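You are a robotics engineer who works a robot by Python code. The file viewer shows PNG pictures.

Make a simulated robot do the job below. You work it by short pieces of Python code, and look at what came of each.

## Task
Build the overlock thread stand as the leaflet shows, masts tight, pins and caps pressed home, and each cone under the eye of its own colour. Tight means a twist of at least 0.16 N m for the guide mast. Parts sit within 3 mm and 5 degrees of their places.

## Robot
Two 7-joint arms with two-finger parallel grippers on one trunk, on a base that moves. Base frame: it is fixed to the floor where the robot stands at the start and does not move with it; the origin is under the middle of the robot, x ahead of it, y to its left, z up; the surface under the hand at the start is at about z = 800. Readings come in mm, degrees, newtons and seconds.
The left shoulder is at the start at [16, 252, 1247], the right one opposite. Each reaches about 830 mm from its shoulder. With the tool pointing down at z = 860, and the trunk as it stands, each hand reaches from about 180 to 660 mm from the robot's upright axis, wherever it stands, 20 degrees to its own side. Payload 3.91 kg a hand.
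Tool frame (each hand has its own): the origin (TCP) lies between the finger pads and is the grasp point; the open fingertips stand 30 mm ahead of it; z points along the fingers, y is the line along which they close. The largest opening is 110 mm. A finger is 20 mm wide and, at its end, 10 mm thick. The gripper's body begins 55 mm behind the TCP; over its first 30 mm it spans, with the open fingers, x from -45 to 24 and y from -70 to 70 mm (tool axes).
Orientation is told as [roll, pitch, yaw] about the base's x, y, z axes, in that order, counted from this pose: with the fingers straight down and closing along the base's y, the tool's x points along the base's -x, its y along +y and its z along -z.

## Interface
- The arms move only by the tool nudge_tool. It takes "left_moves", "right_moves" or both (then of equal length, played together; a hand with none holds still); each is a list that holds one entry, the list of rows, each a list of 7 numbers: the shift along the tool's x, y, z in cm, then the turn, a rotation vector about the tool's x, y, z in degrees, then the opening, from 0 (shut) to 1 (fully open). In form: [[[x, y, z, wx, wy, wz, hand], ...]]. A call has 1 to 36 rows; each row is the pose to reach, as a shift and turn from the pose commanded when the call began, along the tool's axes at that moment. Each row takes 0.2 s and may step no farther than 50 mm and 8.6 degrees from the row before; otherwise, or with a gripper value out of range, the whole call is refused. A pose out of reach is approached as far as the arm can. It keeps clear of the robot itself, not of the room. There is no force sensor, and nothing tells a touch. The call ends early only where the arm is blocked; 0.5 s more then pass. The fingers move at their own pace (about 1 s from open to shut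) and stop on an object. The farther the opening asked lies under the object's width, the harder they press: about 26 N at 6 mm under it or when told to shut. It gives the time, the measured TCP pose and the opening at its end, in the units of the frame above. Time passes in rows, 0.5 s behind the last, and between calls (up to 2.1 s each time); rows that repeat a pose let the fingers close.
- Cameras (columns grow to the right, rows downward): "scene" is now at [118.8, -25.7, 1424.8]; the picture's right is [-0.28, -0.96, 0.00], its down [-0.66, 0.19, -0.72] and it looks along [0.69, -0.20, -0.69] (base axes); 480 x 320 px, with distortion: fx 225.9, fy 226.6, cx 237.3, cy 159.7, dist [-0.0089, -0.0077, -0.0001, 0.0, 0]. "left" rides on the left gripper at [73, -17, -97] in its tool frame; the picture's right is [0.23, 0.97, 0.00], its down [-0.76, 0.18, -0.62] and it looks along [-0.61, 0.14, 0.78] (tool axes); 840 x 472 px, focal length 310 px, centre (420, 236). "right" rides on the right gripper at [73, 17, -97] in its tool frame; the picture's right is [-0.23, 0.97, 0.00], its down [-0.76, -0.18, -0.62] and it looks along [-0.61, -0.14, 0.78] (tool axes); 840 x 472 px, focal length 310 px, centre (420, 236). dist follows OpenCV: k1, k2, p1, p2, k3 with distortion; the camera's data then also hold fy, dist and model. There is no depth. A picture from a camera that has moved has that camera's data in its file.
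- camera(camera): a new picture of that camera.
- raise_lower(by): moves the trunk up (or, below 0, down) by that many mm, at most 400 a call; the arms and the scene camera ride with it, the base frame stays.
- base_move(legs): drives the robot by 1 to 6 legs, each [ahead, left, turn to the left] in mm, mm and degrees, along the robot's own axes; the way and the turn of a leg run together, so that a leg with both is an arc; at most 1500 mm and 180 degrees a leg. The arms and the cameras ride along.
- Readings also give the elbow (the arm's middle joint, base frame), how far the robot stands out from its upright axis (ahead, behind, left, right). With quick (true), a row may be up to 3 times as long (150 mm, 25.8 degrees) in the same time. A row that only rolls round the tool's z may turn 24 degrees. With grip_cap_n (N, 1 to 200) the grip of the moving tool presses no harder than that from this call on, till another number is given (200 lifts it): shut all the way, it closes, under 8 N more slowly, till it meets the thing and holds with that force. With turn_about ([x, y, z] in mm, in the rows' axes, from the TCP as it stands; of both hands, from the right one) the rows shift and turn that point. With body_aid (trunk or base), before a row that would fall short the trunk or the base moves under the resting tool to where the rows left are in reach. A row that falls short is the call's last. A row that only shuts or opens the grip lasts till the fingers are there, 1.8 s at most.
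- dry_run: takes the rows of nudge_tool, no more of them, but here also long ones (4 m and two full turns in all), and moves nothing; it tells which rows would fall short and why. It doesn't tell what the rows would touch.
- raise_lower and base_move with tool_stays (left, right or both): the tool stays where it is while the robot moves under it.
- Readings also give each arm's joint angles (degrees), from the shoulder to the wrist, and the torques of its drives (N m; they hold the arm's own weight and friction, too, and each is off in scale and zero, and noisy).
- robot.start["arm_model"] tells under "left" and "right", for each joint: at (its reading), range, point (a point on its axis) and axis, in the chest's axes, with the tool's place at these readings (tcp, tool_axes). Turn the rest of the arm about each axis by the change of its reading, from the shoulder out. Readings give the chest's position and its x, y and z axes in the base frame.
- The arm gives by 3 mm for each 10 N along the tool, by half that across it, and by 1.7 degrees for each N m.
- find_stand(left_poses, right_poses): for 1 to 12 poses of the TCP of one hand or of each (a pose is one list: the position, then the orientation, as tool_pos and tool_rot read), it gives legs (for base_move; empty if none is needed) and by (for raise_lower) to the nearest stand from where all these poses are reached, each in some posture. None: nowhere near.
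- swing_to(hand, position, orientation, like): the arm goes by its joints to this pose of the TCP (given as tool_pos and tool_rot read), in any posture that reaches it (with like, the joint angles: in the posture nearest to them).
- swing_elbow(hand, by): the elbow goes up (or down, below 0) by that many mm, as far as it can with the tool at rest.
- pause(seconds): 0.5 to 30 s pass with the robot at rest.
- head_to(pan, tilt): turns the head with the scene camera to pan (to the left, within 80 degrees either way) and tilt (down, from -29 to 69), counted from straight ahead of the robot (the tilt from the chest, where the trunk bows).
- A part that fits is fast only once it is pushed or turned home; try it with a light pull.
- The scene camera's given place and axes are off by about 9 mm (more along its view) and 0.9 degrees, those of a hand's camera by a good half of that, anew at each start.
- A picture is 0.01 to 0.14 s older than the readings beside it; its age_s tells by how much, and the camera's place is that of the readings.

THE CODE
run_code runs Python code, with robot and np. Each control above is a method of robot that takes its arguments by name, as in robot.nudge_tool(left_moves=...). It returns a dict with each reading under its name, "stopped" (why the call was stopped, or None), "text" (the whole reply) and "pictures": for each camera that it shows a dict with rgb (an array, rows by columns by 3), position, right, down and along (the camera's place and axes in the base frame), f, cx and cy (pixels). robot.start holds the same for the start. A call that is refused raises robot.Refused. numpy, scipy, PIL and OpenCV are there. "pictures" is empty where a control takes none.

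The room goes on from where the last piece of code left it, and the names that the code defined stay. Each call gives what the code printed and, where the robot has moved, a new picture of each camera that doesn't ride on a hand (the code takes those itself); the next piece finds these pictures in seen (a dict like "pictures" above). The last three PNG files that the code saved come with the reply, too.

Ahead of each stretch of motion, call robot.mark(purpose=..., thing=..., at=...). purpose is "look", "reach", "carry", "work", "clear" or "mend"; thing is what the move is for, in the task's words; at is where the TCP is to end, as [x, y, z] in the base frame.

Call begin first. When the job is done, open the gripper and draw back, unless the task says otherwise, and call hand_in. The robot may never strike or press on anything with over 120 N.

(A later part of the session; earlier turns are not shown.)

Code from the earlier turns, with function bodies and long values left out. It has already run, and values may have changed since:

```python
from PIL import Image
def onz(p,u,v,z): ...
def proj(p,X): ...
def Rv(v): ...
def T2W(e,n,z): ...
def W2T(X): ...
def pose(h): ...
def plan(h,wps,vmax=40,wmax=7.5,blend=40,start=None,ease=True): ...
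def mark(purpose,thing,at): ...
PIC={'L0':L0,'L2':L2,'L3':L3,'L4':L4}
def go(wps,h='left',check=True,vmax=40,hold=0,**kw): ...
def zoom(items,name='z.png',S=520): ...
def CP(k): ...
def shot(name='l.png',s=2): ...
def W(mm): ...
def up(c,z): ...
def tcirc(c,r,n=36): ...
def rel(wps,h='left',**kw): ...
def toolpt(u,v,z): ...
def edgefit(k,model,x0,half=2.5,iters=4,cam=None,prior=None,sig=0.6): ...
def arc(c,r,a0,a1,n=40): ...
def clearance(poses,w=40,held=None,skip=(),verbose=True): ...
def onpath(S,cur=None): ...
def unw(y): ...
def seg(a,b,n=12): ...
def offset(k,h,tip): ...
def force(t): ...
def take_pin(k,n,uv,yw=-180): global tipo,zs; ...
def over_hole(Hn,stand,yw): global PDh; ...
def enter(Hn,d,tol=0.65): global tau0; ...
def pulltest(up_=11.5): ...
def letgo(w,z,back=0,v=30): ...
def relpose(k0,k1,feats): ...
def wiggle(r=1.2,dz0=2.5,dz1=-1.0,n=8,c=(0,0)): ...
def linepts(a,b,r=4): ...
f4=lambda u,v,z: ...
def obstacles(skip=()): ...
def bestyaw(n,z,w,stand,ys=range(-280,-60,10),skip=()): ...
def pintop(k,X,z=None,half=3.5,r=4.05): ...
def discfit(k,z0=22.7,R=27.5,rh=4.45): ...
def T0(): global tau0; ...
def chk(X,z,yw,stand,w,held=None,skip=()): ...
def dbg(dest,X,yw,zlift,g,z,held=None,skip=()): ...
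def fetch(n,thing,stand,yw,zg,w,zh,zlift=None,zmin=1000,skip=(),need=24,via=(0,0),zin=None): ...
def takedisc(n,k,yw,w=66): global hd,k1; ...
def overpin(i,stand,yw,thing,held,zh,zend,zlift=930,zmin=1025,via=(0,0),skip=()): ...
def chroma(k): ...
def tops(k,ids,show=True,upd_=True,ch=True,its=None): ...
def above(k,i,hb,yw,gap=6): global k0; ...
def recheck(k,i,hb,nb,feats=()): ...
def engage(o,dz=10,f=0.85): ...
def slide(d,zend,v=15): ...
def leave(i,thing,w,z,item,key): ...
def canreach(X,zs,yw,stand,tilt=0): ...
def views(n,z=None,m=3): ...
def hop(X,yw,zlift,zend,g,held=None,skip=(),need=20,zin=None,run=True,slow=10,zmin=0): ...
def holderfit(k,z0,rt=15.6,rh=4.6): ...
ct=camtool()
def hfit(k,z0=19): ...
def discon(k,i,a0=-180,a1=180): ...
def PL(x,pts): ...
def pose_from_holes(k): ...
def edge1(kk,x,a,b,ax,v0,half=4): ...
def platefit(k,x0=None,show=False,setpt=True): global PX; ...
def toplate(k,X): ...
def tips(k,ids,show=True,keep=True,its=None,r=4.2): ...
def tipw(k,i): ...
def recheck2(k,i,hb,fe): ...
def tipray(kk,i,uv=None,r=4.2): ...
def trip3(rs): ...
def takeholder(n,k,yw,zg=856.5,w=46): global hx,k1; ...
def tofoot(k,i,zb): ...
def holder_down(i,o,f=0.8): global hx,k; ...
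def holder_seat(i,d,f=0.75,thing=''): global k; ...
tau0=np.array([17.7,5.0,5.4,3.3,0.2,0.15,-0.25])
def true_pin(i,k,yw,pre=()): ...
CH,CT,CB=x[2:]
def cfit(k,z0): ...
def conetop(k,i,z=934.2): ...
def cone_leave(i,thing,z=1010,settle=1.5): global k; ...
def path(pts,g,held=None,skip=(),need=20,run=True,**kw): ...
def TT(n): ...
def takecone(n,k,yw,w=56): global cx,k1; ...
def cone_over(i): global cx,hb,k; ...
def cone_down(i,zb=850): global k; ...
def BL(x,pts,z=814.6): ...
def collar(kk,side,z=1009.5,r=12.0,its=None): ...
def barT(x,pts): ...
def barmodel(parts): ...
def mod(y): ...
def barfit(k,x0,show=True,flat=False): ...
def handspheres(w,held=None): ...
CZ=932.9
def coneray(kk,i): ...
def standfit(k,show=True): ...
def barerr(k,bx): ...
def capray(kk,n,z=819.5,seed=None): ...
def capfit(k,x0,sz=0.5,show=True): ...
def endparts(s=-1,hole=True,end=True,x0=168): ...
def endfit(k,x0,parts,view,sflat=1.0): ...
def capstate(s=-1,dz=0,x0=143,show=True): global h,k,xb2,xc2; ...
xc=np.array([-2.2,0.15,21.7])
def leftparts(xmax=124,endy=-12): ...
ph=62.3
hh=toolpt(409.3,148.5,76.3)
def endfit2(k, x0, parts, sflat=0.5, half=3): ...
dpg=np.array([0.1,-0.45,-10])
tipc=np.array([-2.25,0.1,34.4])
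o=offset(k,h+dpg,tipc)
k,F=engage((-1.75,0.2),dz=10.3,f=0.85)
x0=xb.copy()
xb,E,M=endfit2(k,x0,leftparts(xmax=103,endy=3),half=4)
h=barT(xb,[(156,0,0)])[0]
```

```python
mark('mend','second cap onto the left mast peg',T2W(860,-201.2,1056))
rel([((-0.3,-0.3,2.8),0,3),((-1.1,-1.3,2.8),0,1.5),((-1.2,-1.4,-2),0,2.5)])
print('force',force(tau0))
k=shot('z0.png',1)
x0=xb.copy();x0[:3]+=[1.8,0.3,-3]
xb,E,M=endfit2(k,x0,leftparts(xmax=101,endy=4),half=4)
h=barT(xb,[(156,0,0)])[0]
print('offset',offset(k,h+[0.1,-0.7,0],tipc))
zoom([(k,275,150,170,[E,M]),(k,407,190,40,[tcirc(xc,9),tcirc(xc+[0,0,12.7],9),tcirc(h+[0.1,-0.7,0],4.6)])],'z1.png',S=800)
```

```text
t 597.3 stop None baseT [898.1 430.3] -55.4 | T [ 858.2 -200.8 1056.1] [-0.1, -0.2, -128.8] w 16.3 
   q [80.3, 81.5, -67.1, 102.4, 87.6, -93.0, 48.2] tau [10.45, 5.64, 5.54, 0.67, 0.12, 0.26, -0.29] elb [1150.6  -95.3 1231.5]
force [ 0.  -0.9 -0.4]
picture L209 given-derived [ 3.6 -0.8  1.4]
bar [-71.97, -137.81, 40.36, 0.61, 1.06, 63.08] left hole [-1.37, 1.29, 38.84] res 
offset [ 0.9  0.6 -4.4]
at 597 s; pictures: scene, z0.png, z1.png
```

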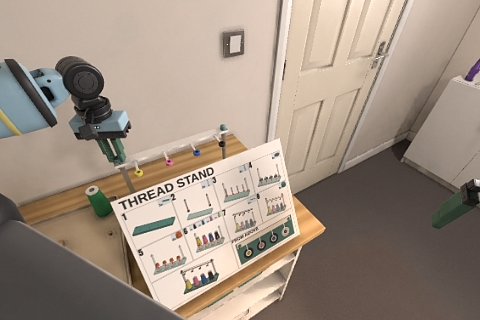

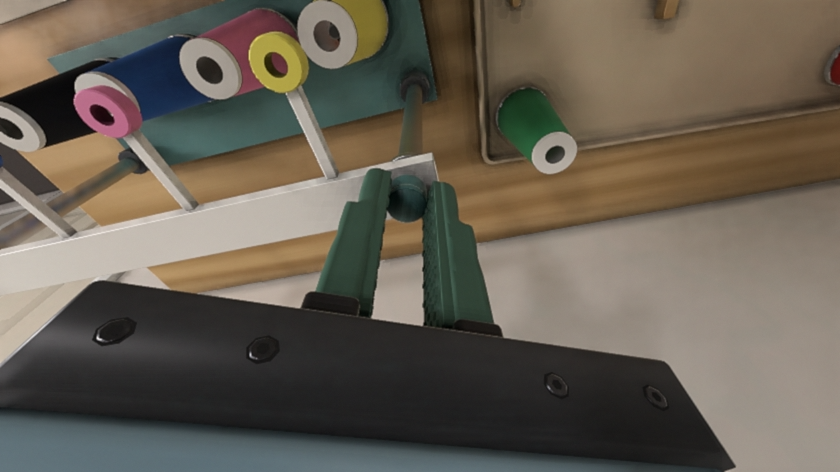

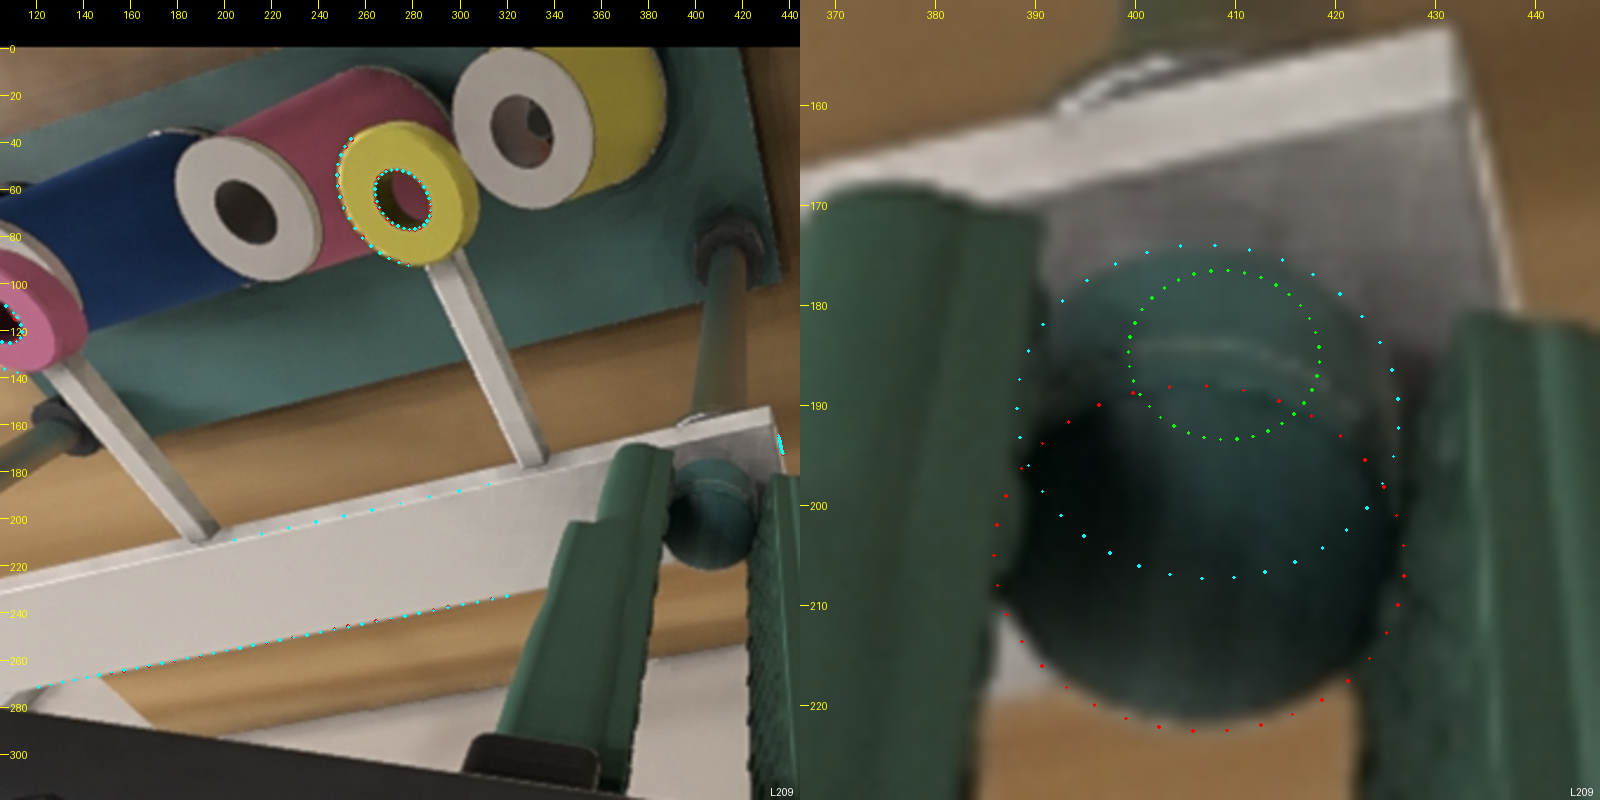

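```python
mark('work','press the cap home on the left mast peg',T2W(858.6,-200.6,1050))
def leftstate(dx,show=True):
    global k,xb,h
    k=shot('z0.png',1)
    x0=xb.copy();x0[:3]+=dx
    xb,E,M=endfit2(k,x0,leftparts(xmax=99,endy=5),half=4)
    h=barT(xb,[(156,0,0)])[0]
    if show: zoom([(k,275,150,170,[E,M]),(k,407,190,40,[tcirc(xc,9),tcirc(xc+[0,0,12.7],9),tcirc(h+[0.1,-0.7,0],9)])],'z1.png',S=800)
rel([((0.2,0,-3),0,3),((0.0,-0.5,-8.5),0,3)])
print('force',force(tau0))
leftstate([-0.3,0,-3.5])
```

```text
t 598.5 stop None baseT [898.1 430.3] -55.4 | T [ 859.8 -201.6 1052.2] [-0.1, -0.2, -128.8] w 16.3 
   q [79.6, 81.4, -67.3, 102.1, 87.3, -92.3, 48.0] tau [7.11, 5.33, 3.51, 1.0, 0.18, 0.45, -0.25] elb [1148.8  -96.5 1231.7]
force [-0.4 -0.8 -8. ]
picture L210 given-derived [ 1.3 -1.1  0.6]
bar [-71.6, -138.28, 35.16, 0.61, 0.86, 63.15] left hole [-1.15, 0.91, 34.09] res
at 599 s; pictures: scene, z0.png, z1.png
```

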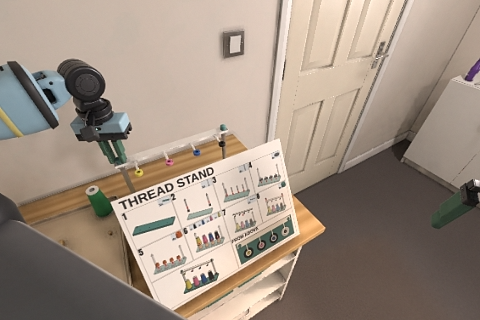

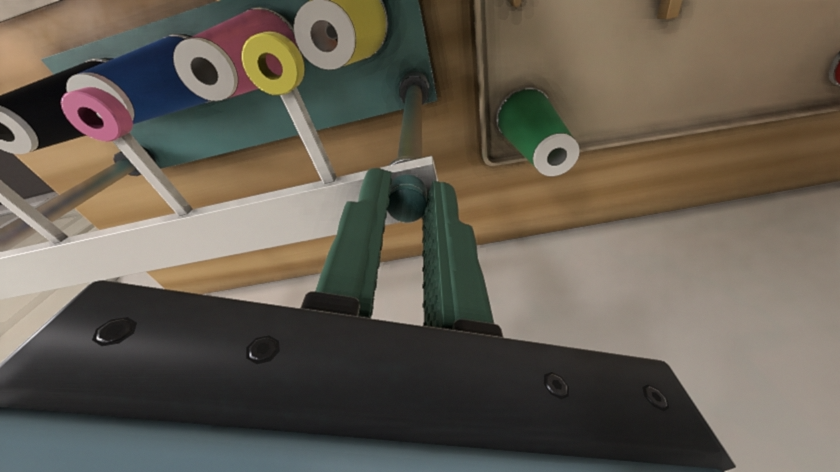

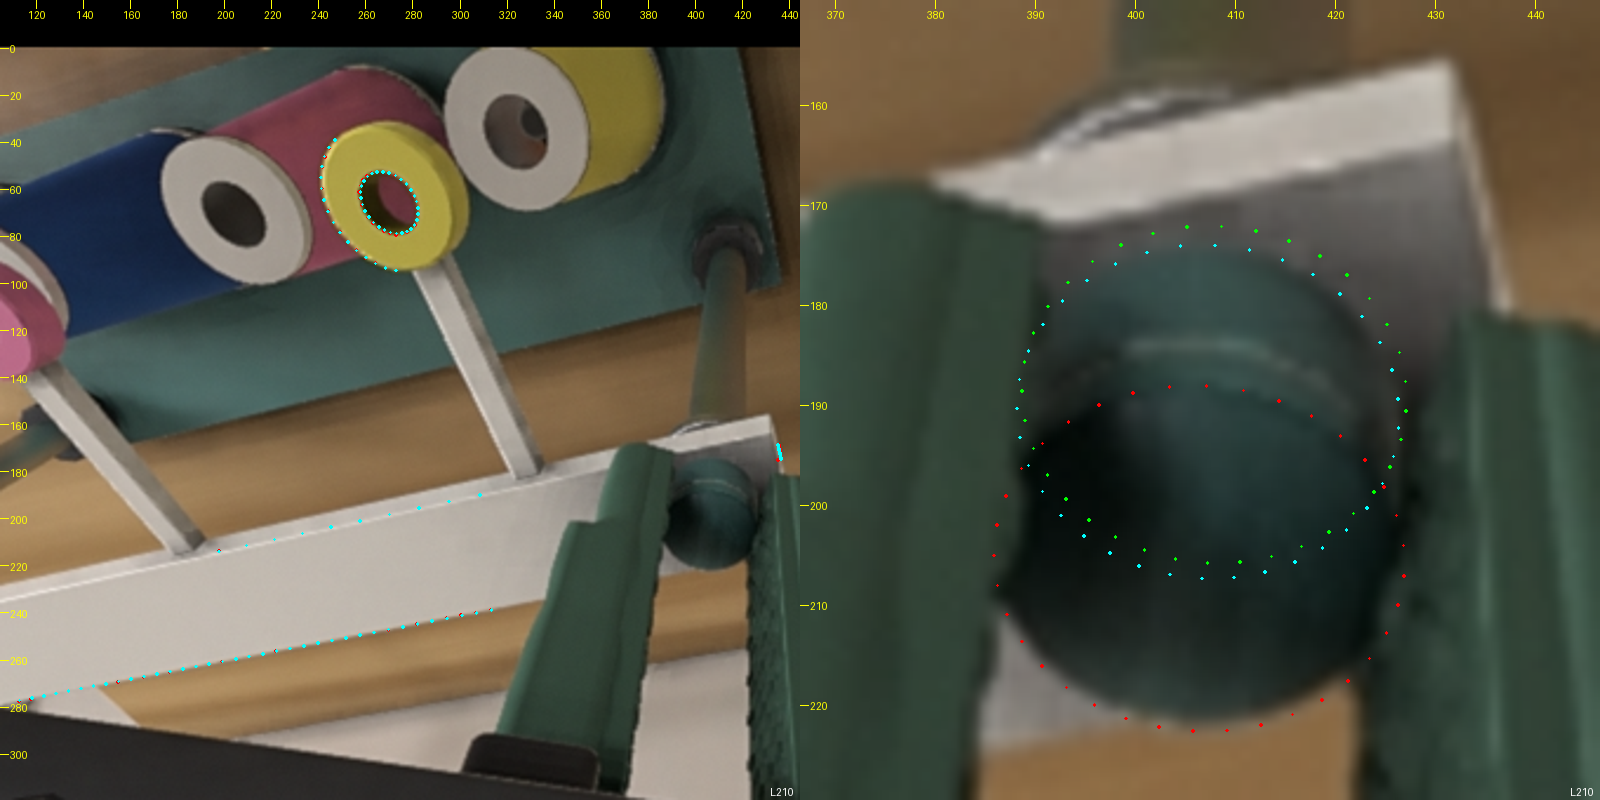

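```python
rel([((-0.2,-0.3,-10.5),0,3.5)])
print('force',force(tau0))
leftstate([0,0,-2])
```

```text
t 599.8 stop None baseT [898.1 430.3] -55.4 | T [ 859.8 -201.  1048.2] [-0.1, -0.7, -128.7] w 16.7 
   q [79.0, 81.5, -67.3, 102.2, 86.9, -91.3, 48.1] tau [1.78, 2.96, -1.2, 0.78, 0.37, 0.72, -0.27] elb [1151.   -94.1 1230.4]
force [ -2.2  -0.6 -22.8]
picture L211 given-derived [ 1.4 -1.2  0.5]
bar [-71.34, -138.9, 32.49, 0.66, 0.74, 63.29] left hole [-1.22, 0.45, 31.77] res
at 600 s; pictures: scene, z0.png, z1.png
```

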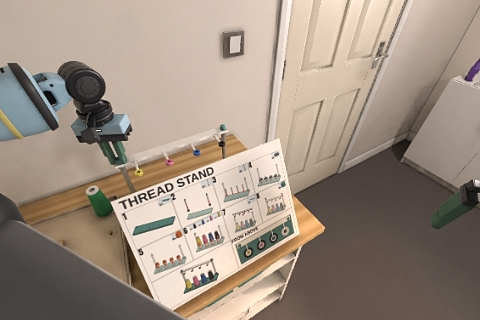

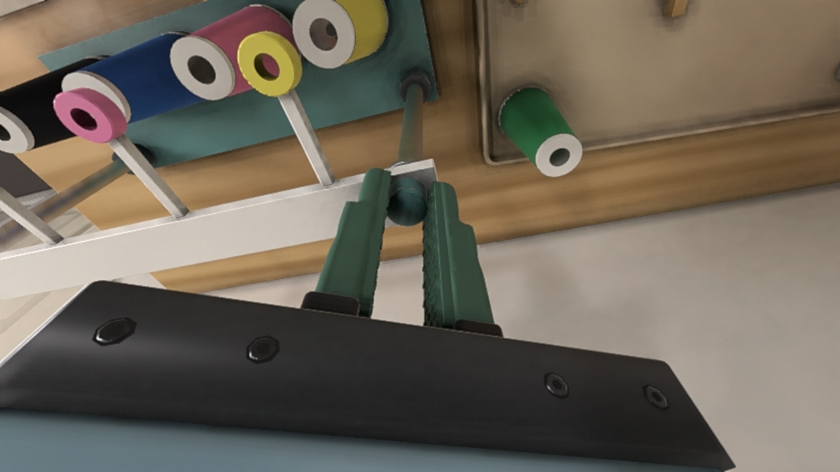

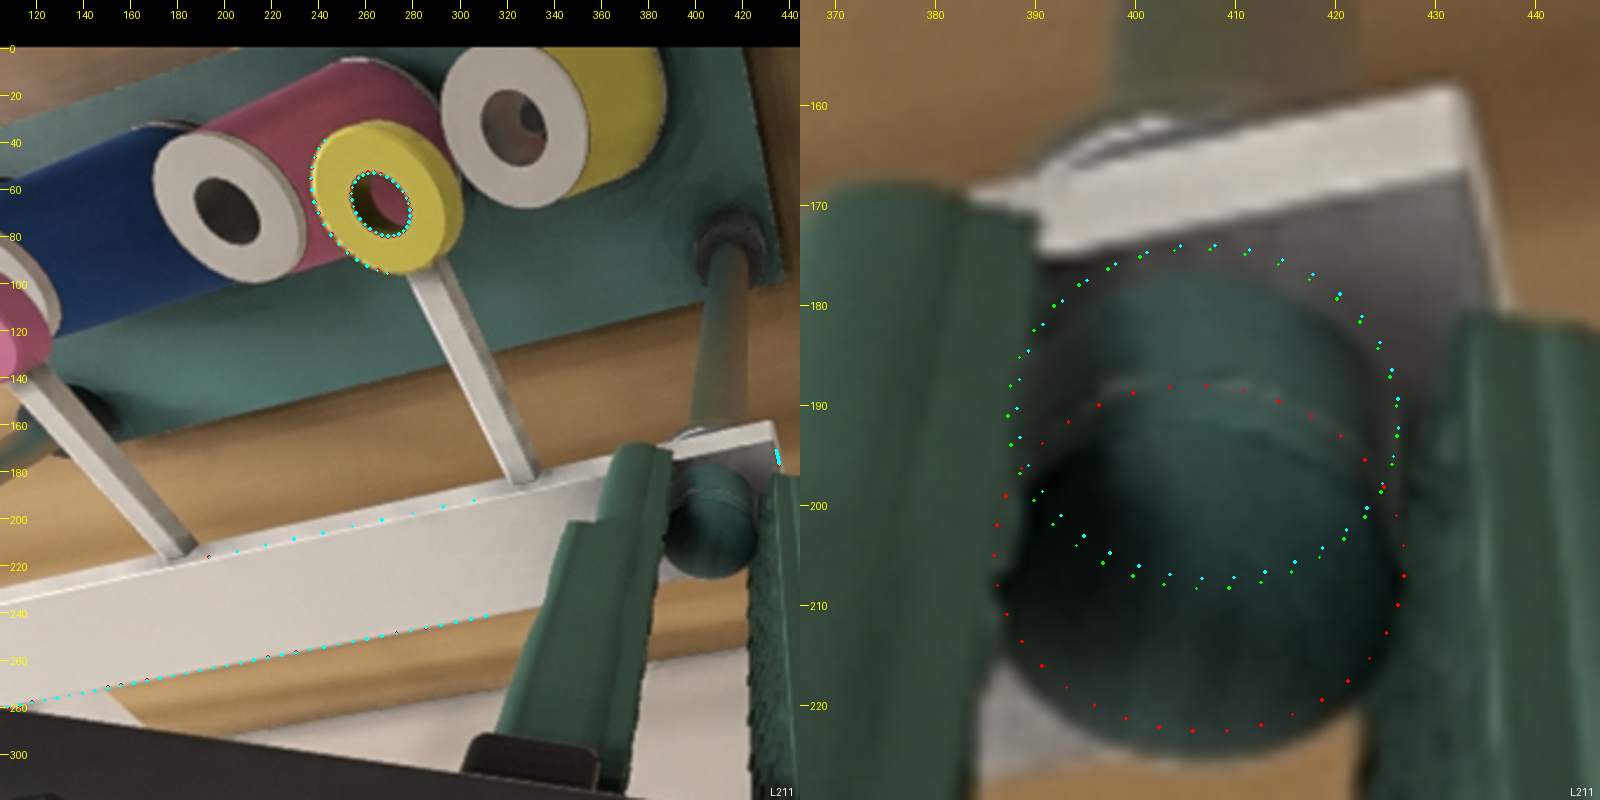

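```python
z0=pose('left')[0][2]
rel([((0.2,0.5,13.5),0,4.5)])
print('pull F',force(tau0),'rose',round(pose('left')[0][2]-z0,1))
leftstate([0,0,0])
```

```text
t 600.9 stop None baseT [898.1 430.3] -55.4 | T [ 860.  -201.2 1048.4] [0.0, -0.1, -128.8] w 16.5 
   q [79.1, 81.6, -67.1, 102.5, 87.2, -92.0, 48.2] tau [12.83, 6.87, 8.15, 1.13, 0.24, 0.3, -0.29] elb [1151.   -94.1 1230.4]
pull F [ 0.3 -0.4  7.1] rose 0.2
picture L212 given-derived [1.7 0.  1.4]
bar [-71.91, -139.1, 31.66, 0.43, 0.16, 63.26] left hole [-1.71, 0.21, 31.9] res
at 601 s; pictures: scene, z0.png, z1.png
```

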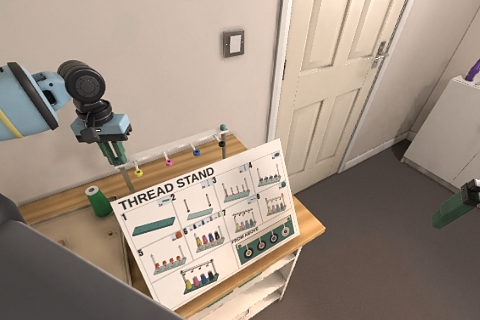

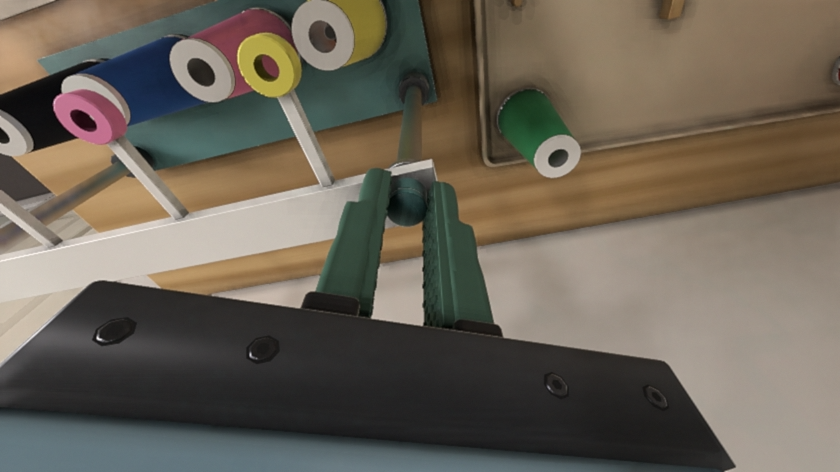

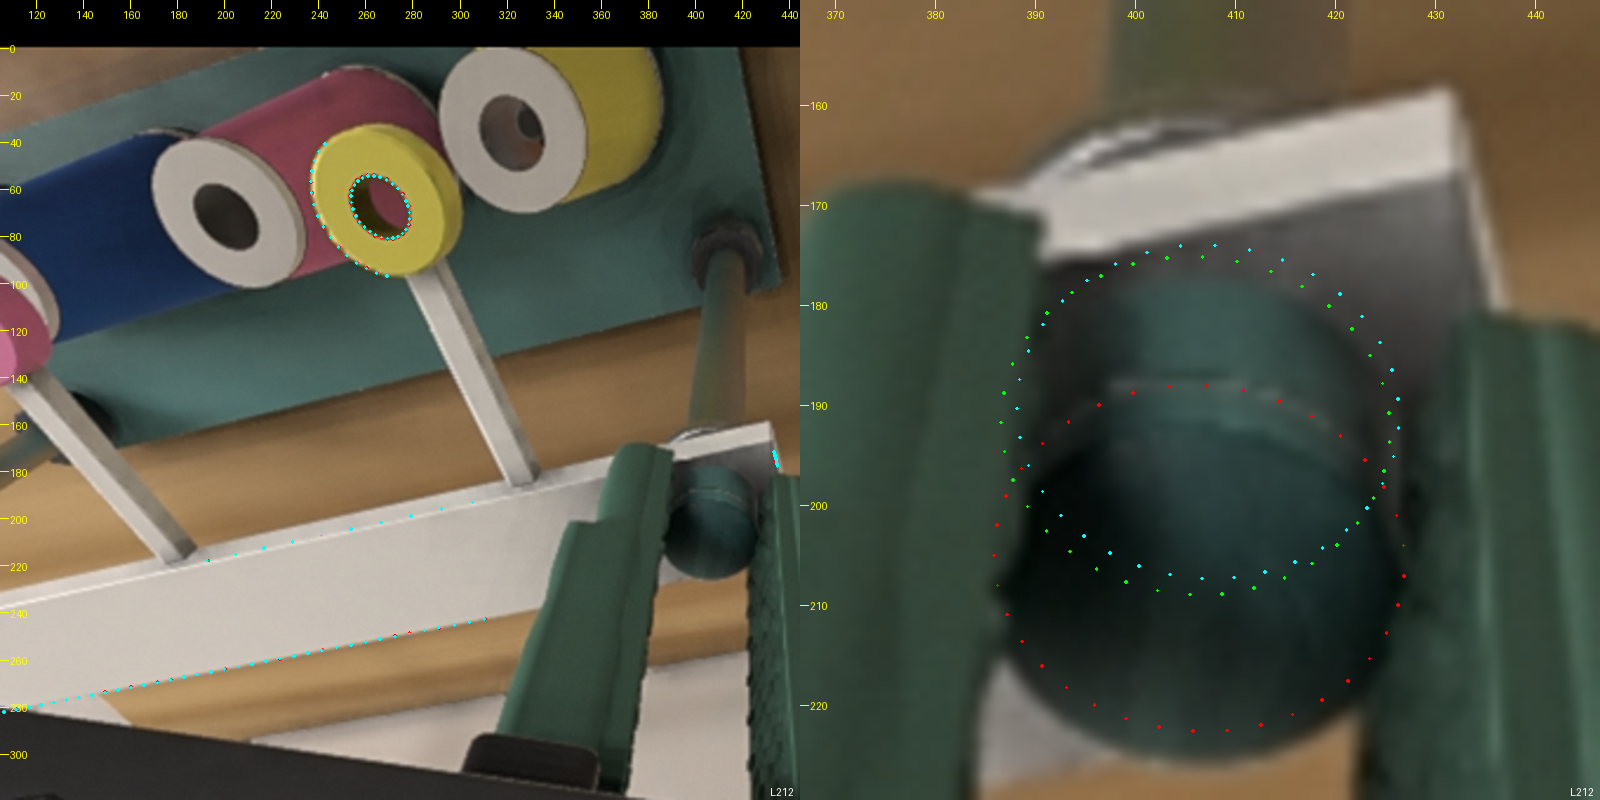

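```python
p,R=pose('left')
end=T2W(885,-150,1195)
mark('clear','second cap and the finished stand',end)
wps=[(p+[0,0,-1.9],R,W(28),3),(p+[0,0,-1.7],R,W(28),0.2),(up(p,1092),R,W(34),28),(end,R,W(90),40)]
clearance(onpath(plan('left',wps)[6:]),90,skip=['sL','topbar'])
go(wps)
k=shot('l.png',2)
```

```text
clear [('finger/leaflet', 132), ('finger/sL', 144), ('body/leaflet', 191), ('cam/leaflet', 197), ('body-/sL', 211)] reach 415 417 q2 83 84
t 603.1 stop None baseT [898.1 430.3] -55.4 | T [ 884.7 -151.5 1195.8] [-0.3, 0.1, -128.8] w 90.3 
   q [91.1, 82.9, -54.5, 109.8, 98.4, -114.6, 56.4] tau [9.17, 3.09, 4.76, -0.05, 0.18, 0.1, -0.19] elb [1153.6  -94.  1253.2]
picture L213 given-derived [ 0.9 -0.8 -0. ]
at 603 s; pictures: scene, l.png
```

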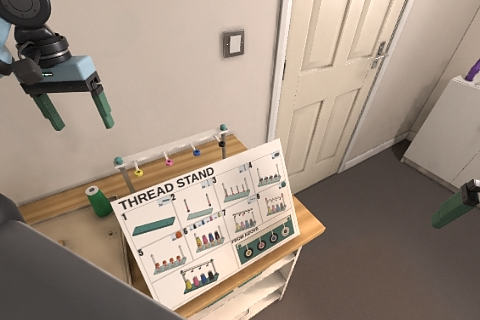

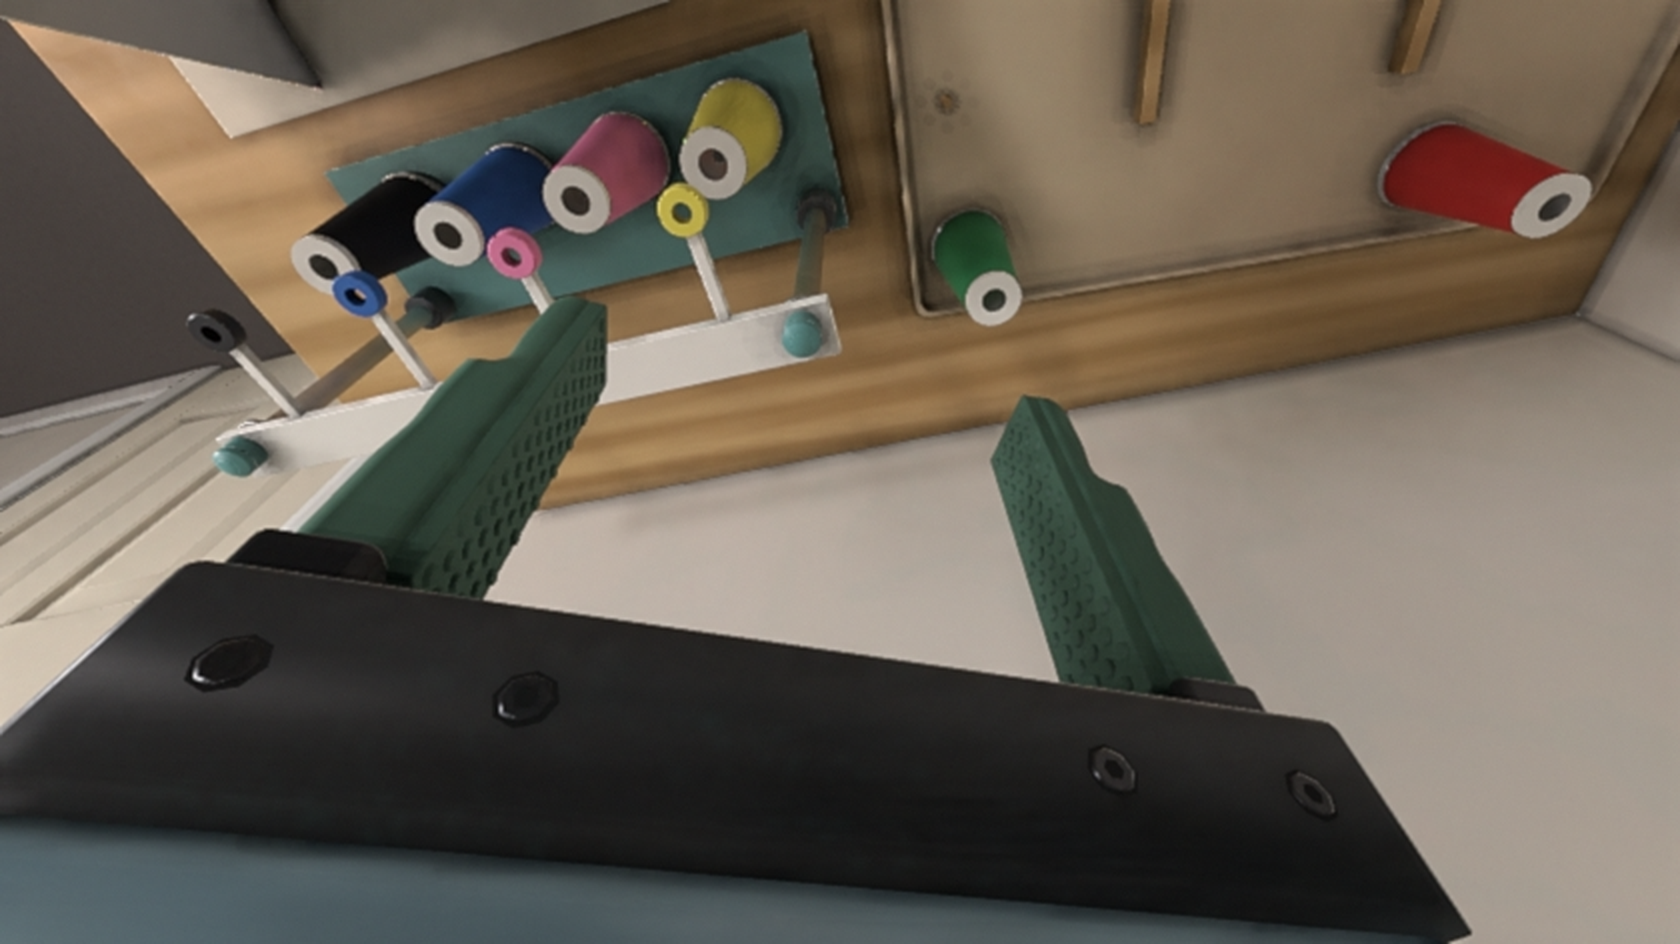

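```python
print([kk for kk in PIC if not kk.startswith('L')])
s=robot.camera(camera='scene')['pictures']['scene']
Image.fromarray(s['rgb']).crop((100,110,320,320)).resize((1320,1260),Image.LANCZOS).save('z2.png')
Image.fromarray(PIC[k]['rgb']).crop((80,0,440,250)).resize((1440,1000),Image.BICUBIC).save('z1.png')
```

```text
[]
at 603 s; pictures: z2.png, z1.png
```

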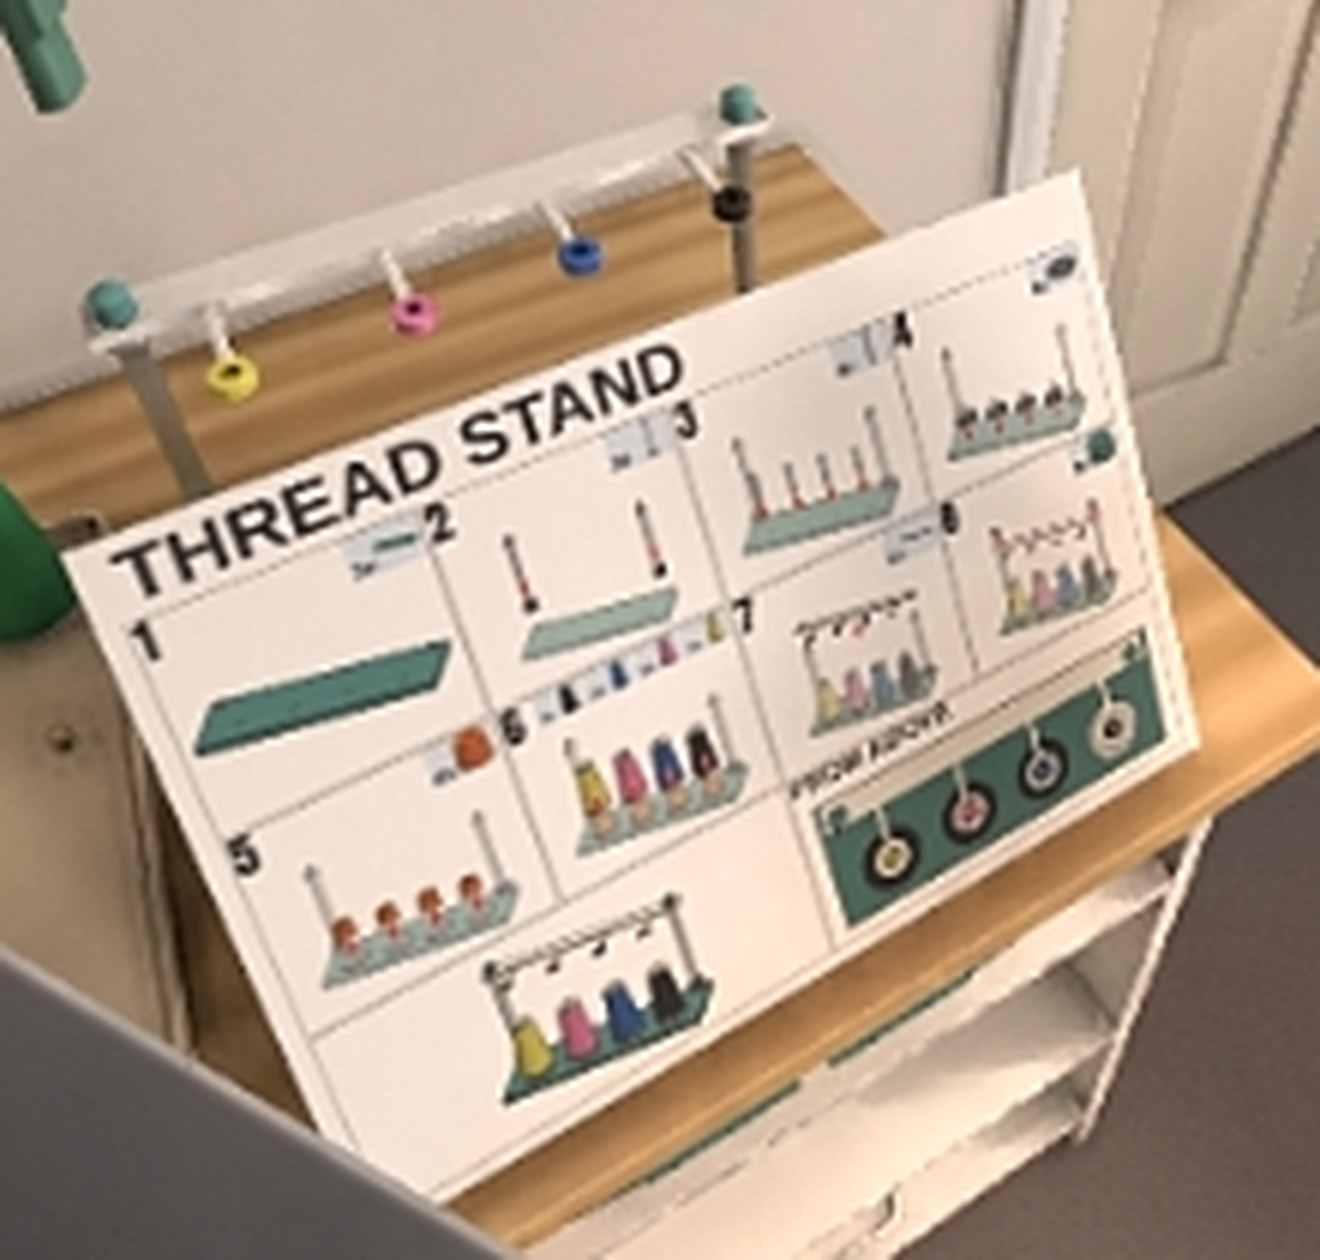

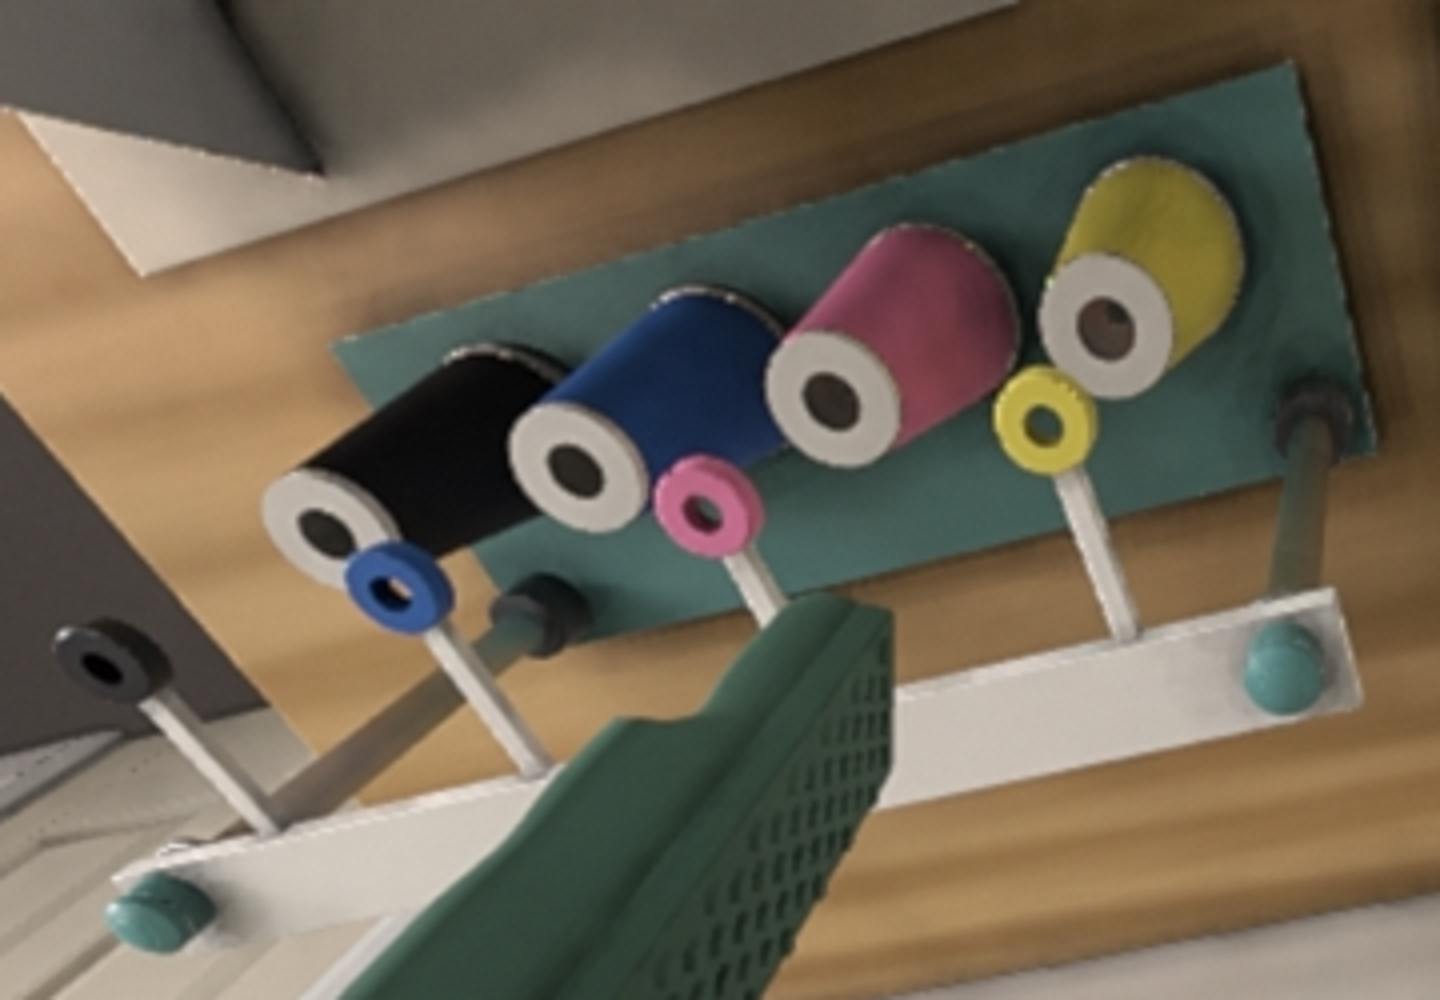

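```python
x=platefit(k,setpt=False)
c=CP(k);ovE=[];ovM=[]
print('CZ',CZ,CH,CT)
for i,nm in enumerate(['yellow','pink','blue','black']):
    X0=PL(x,[[-80*i,0,CZ]])[0]
    y,E,M=edgefit(k,lambda y:arc(y,CH,0,350,30),X0,half=3,iters=6,prior=lambda y:[(y[2]-CZ)/0.05])
    X1=PL(x,[[-80*i,0,1017.3]])[0]
    y2,E2,M2=edgefit(k,lambda y:arc(y,4.25,0,350,24),X1,half=2.5,iters=6,prior=lambda y:[(y[2]-1017.3)/0.05])
    print(nm,'cone top',np.round(toplate(k,y)-[-80*i,0,0],1),'eye',np.round(toplate(k,y2)-[-80*i,0,0],1))
    ovM+= [M,M2]
cc=[]
for a in(36,-276):
    for z in(1018.5,1031.3):
        P_,_=arc(PL(x,[[a,-62,z]])[0],9,0,350,24);cc+=[proj(c,X) for X in P_]
zoom([(k,260,130,165,[np.vstack(ovM),np.array(cc)])],'z1.png',S=1400)
for nm,(u,v) in(('green',(496.5,149)),('red',(777.5,103))):
    print(nm,W2T(onz(c,u,v,911.5)),TT(nm))
```

```text
plate L213 [824.92, -139.74, -0.79, 0.94] pts per edge [46, 80, 26, 14] med res 0.12
CZ 932.9 7.720621329462173 17.102682160869403
yellow cone top [ -1.5   0.  932.9] eye [  -1.    -0.8 1017.3]
pink cone top [ -0.6   0.2 932.9] eye [  -0.8   -0.9 1017.3]
blue cone top [  0.2  -0.3 932.9] eye [  -0.4   -1.  1017.3]
black cone top [ -1.5   0.2 932.9] eye [  -0.8   -1.4 1017.3]
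green [ 962.7 -259.5  911.5] [ 962.4 -260.5]
red [1282.  -282.   911.5] [1282.1 -283.4]
at 603 s; pictures: z1.png
```

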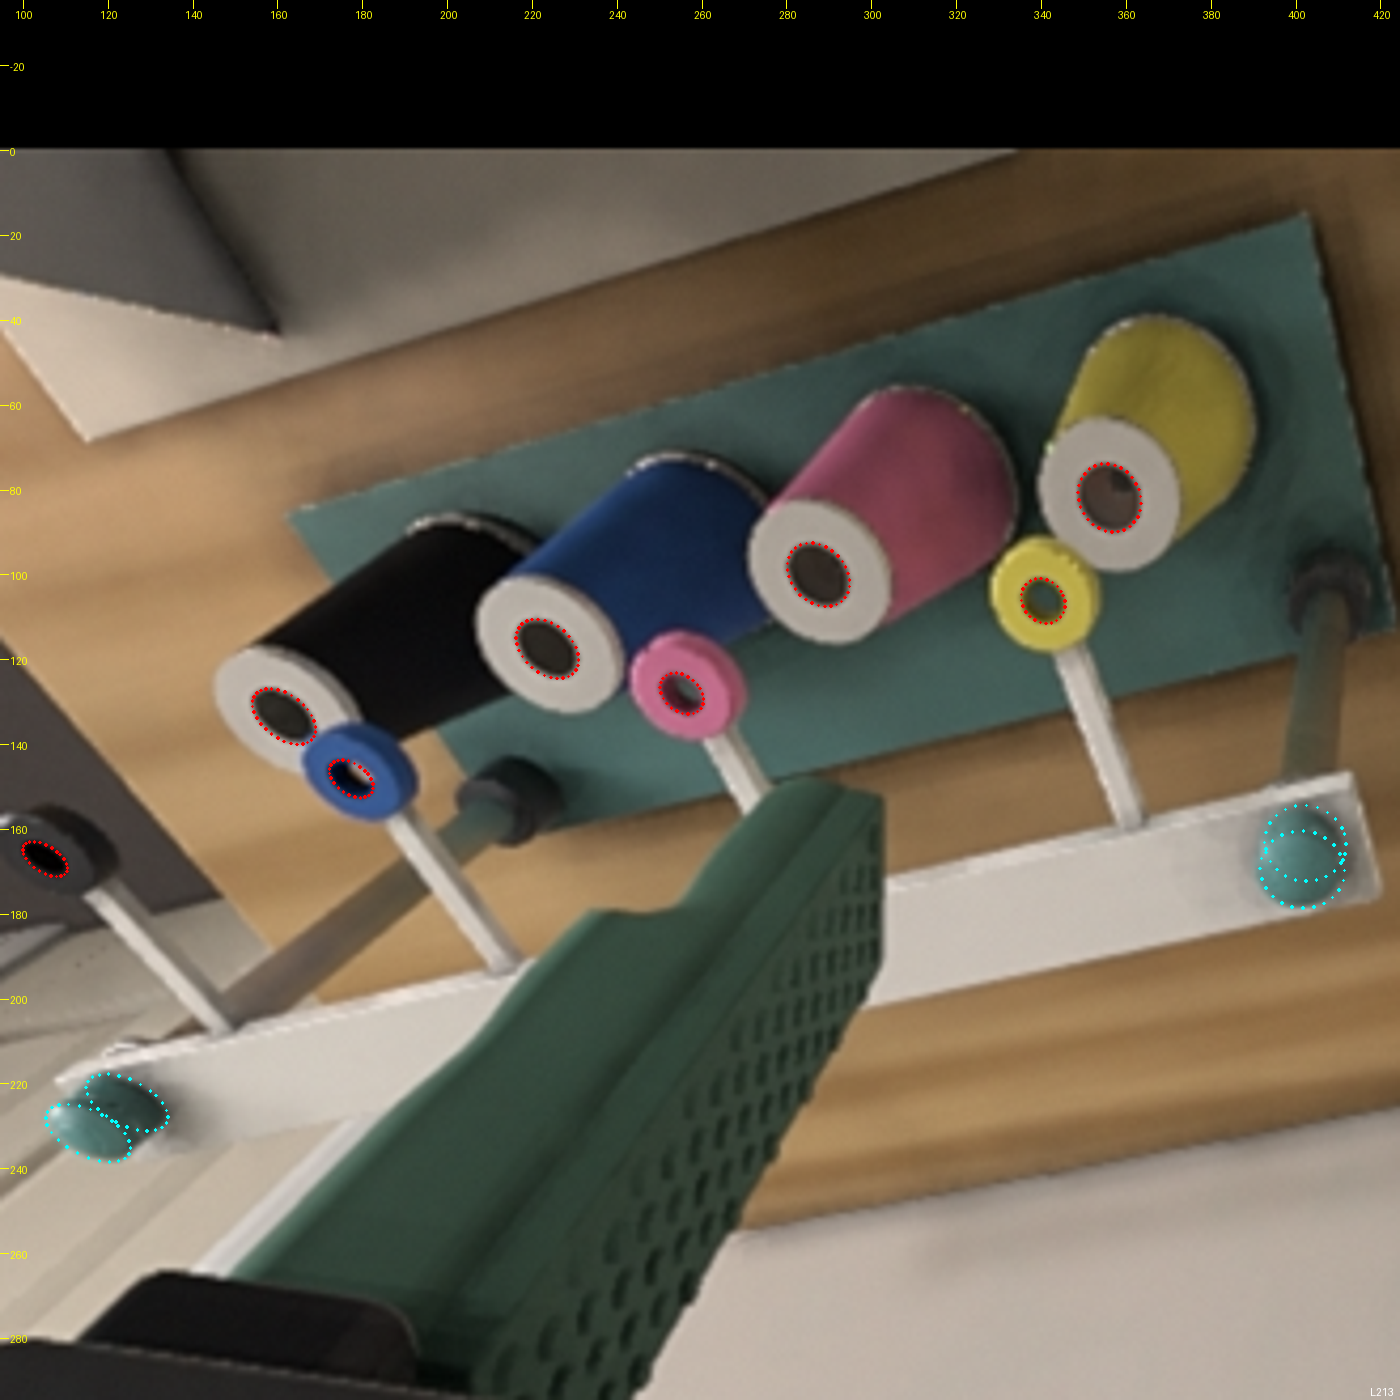

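Request:
hand_in()

```text
Handed in.
```

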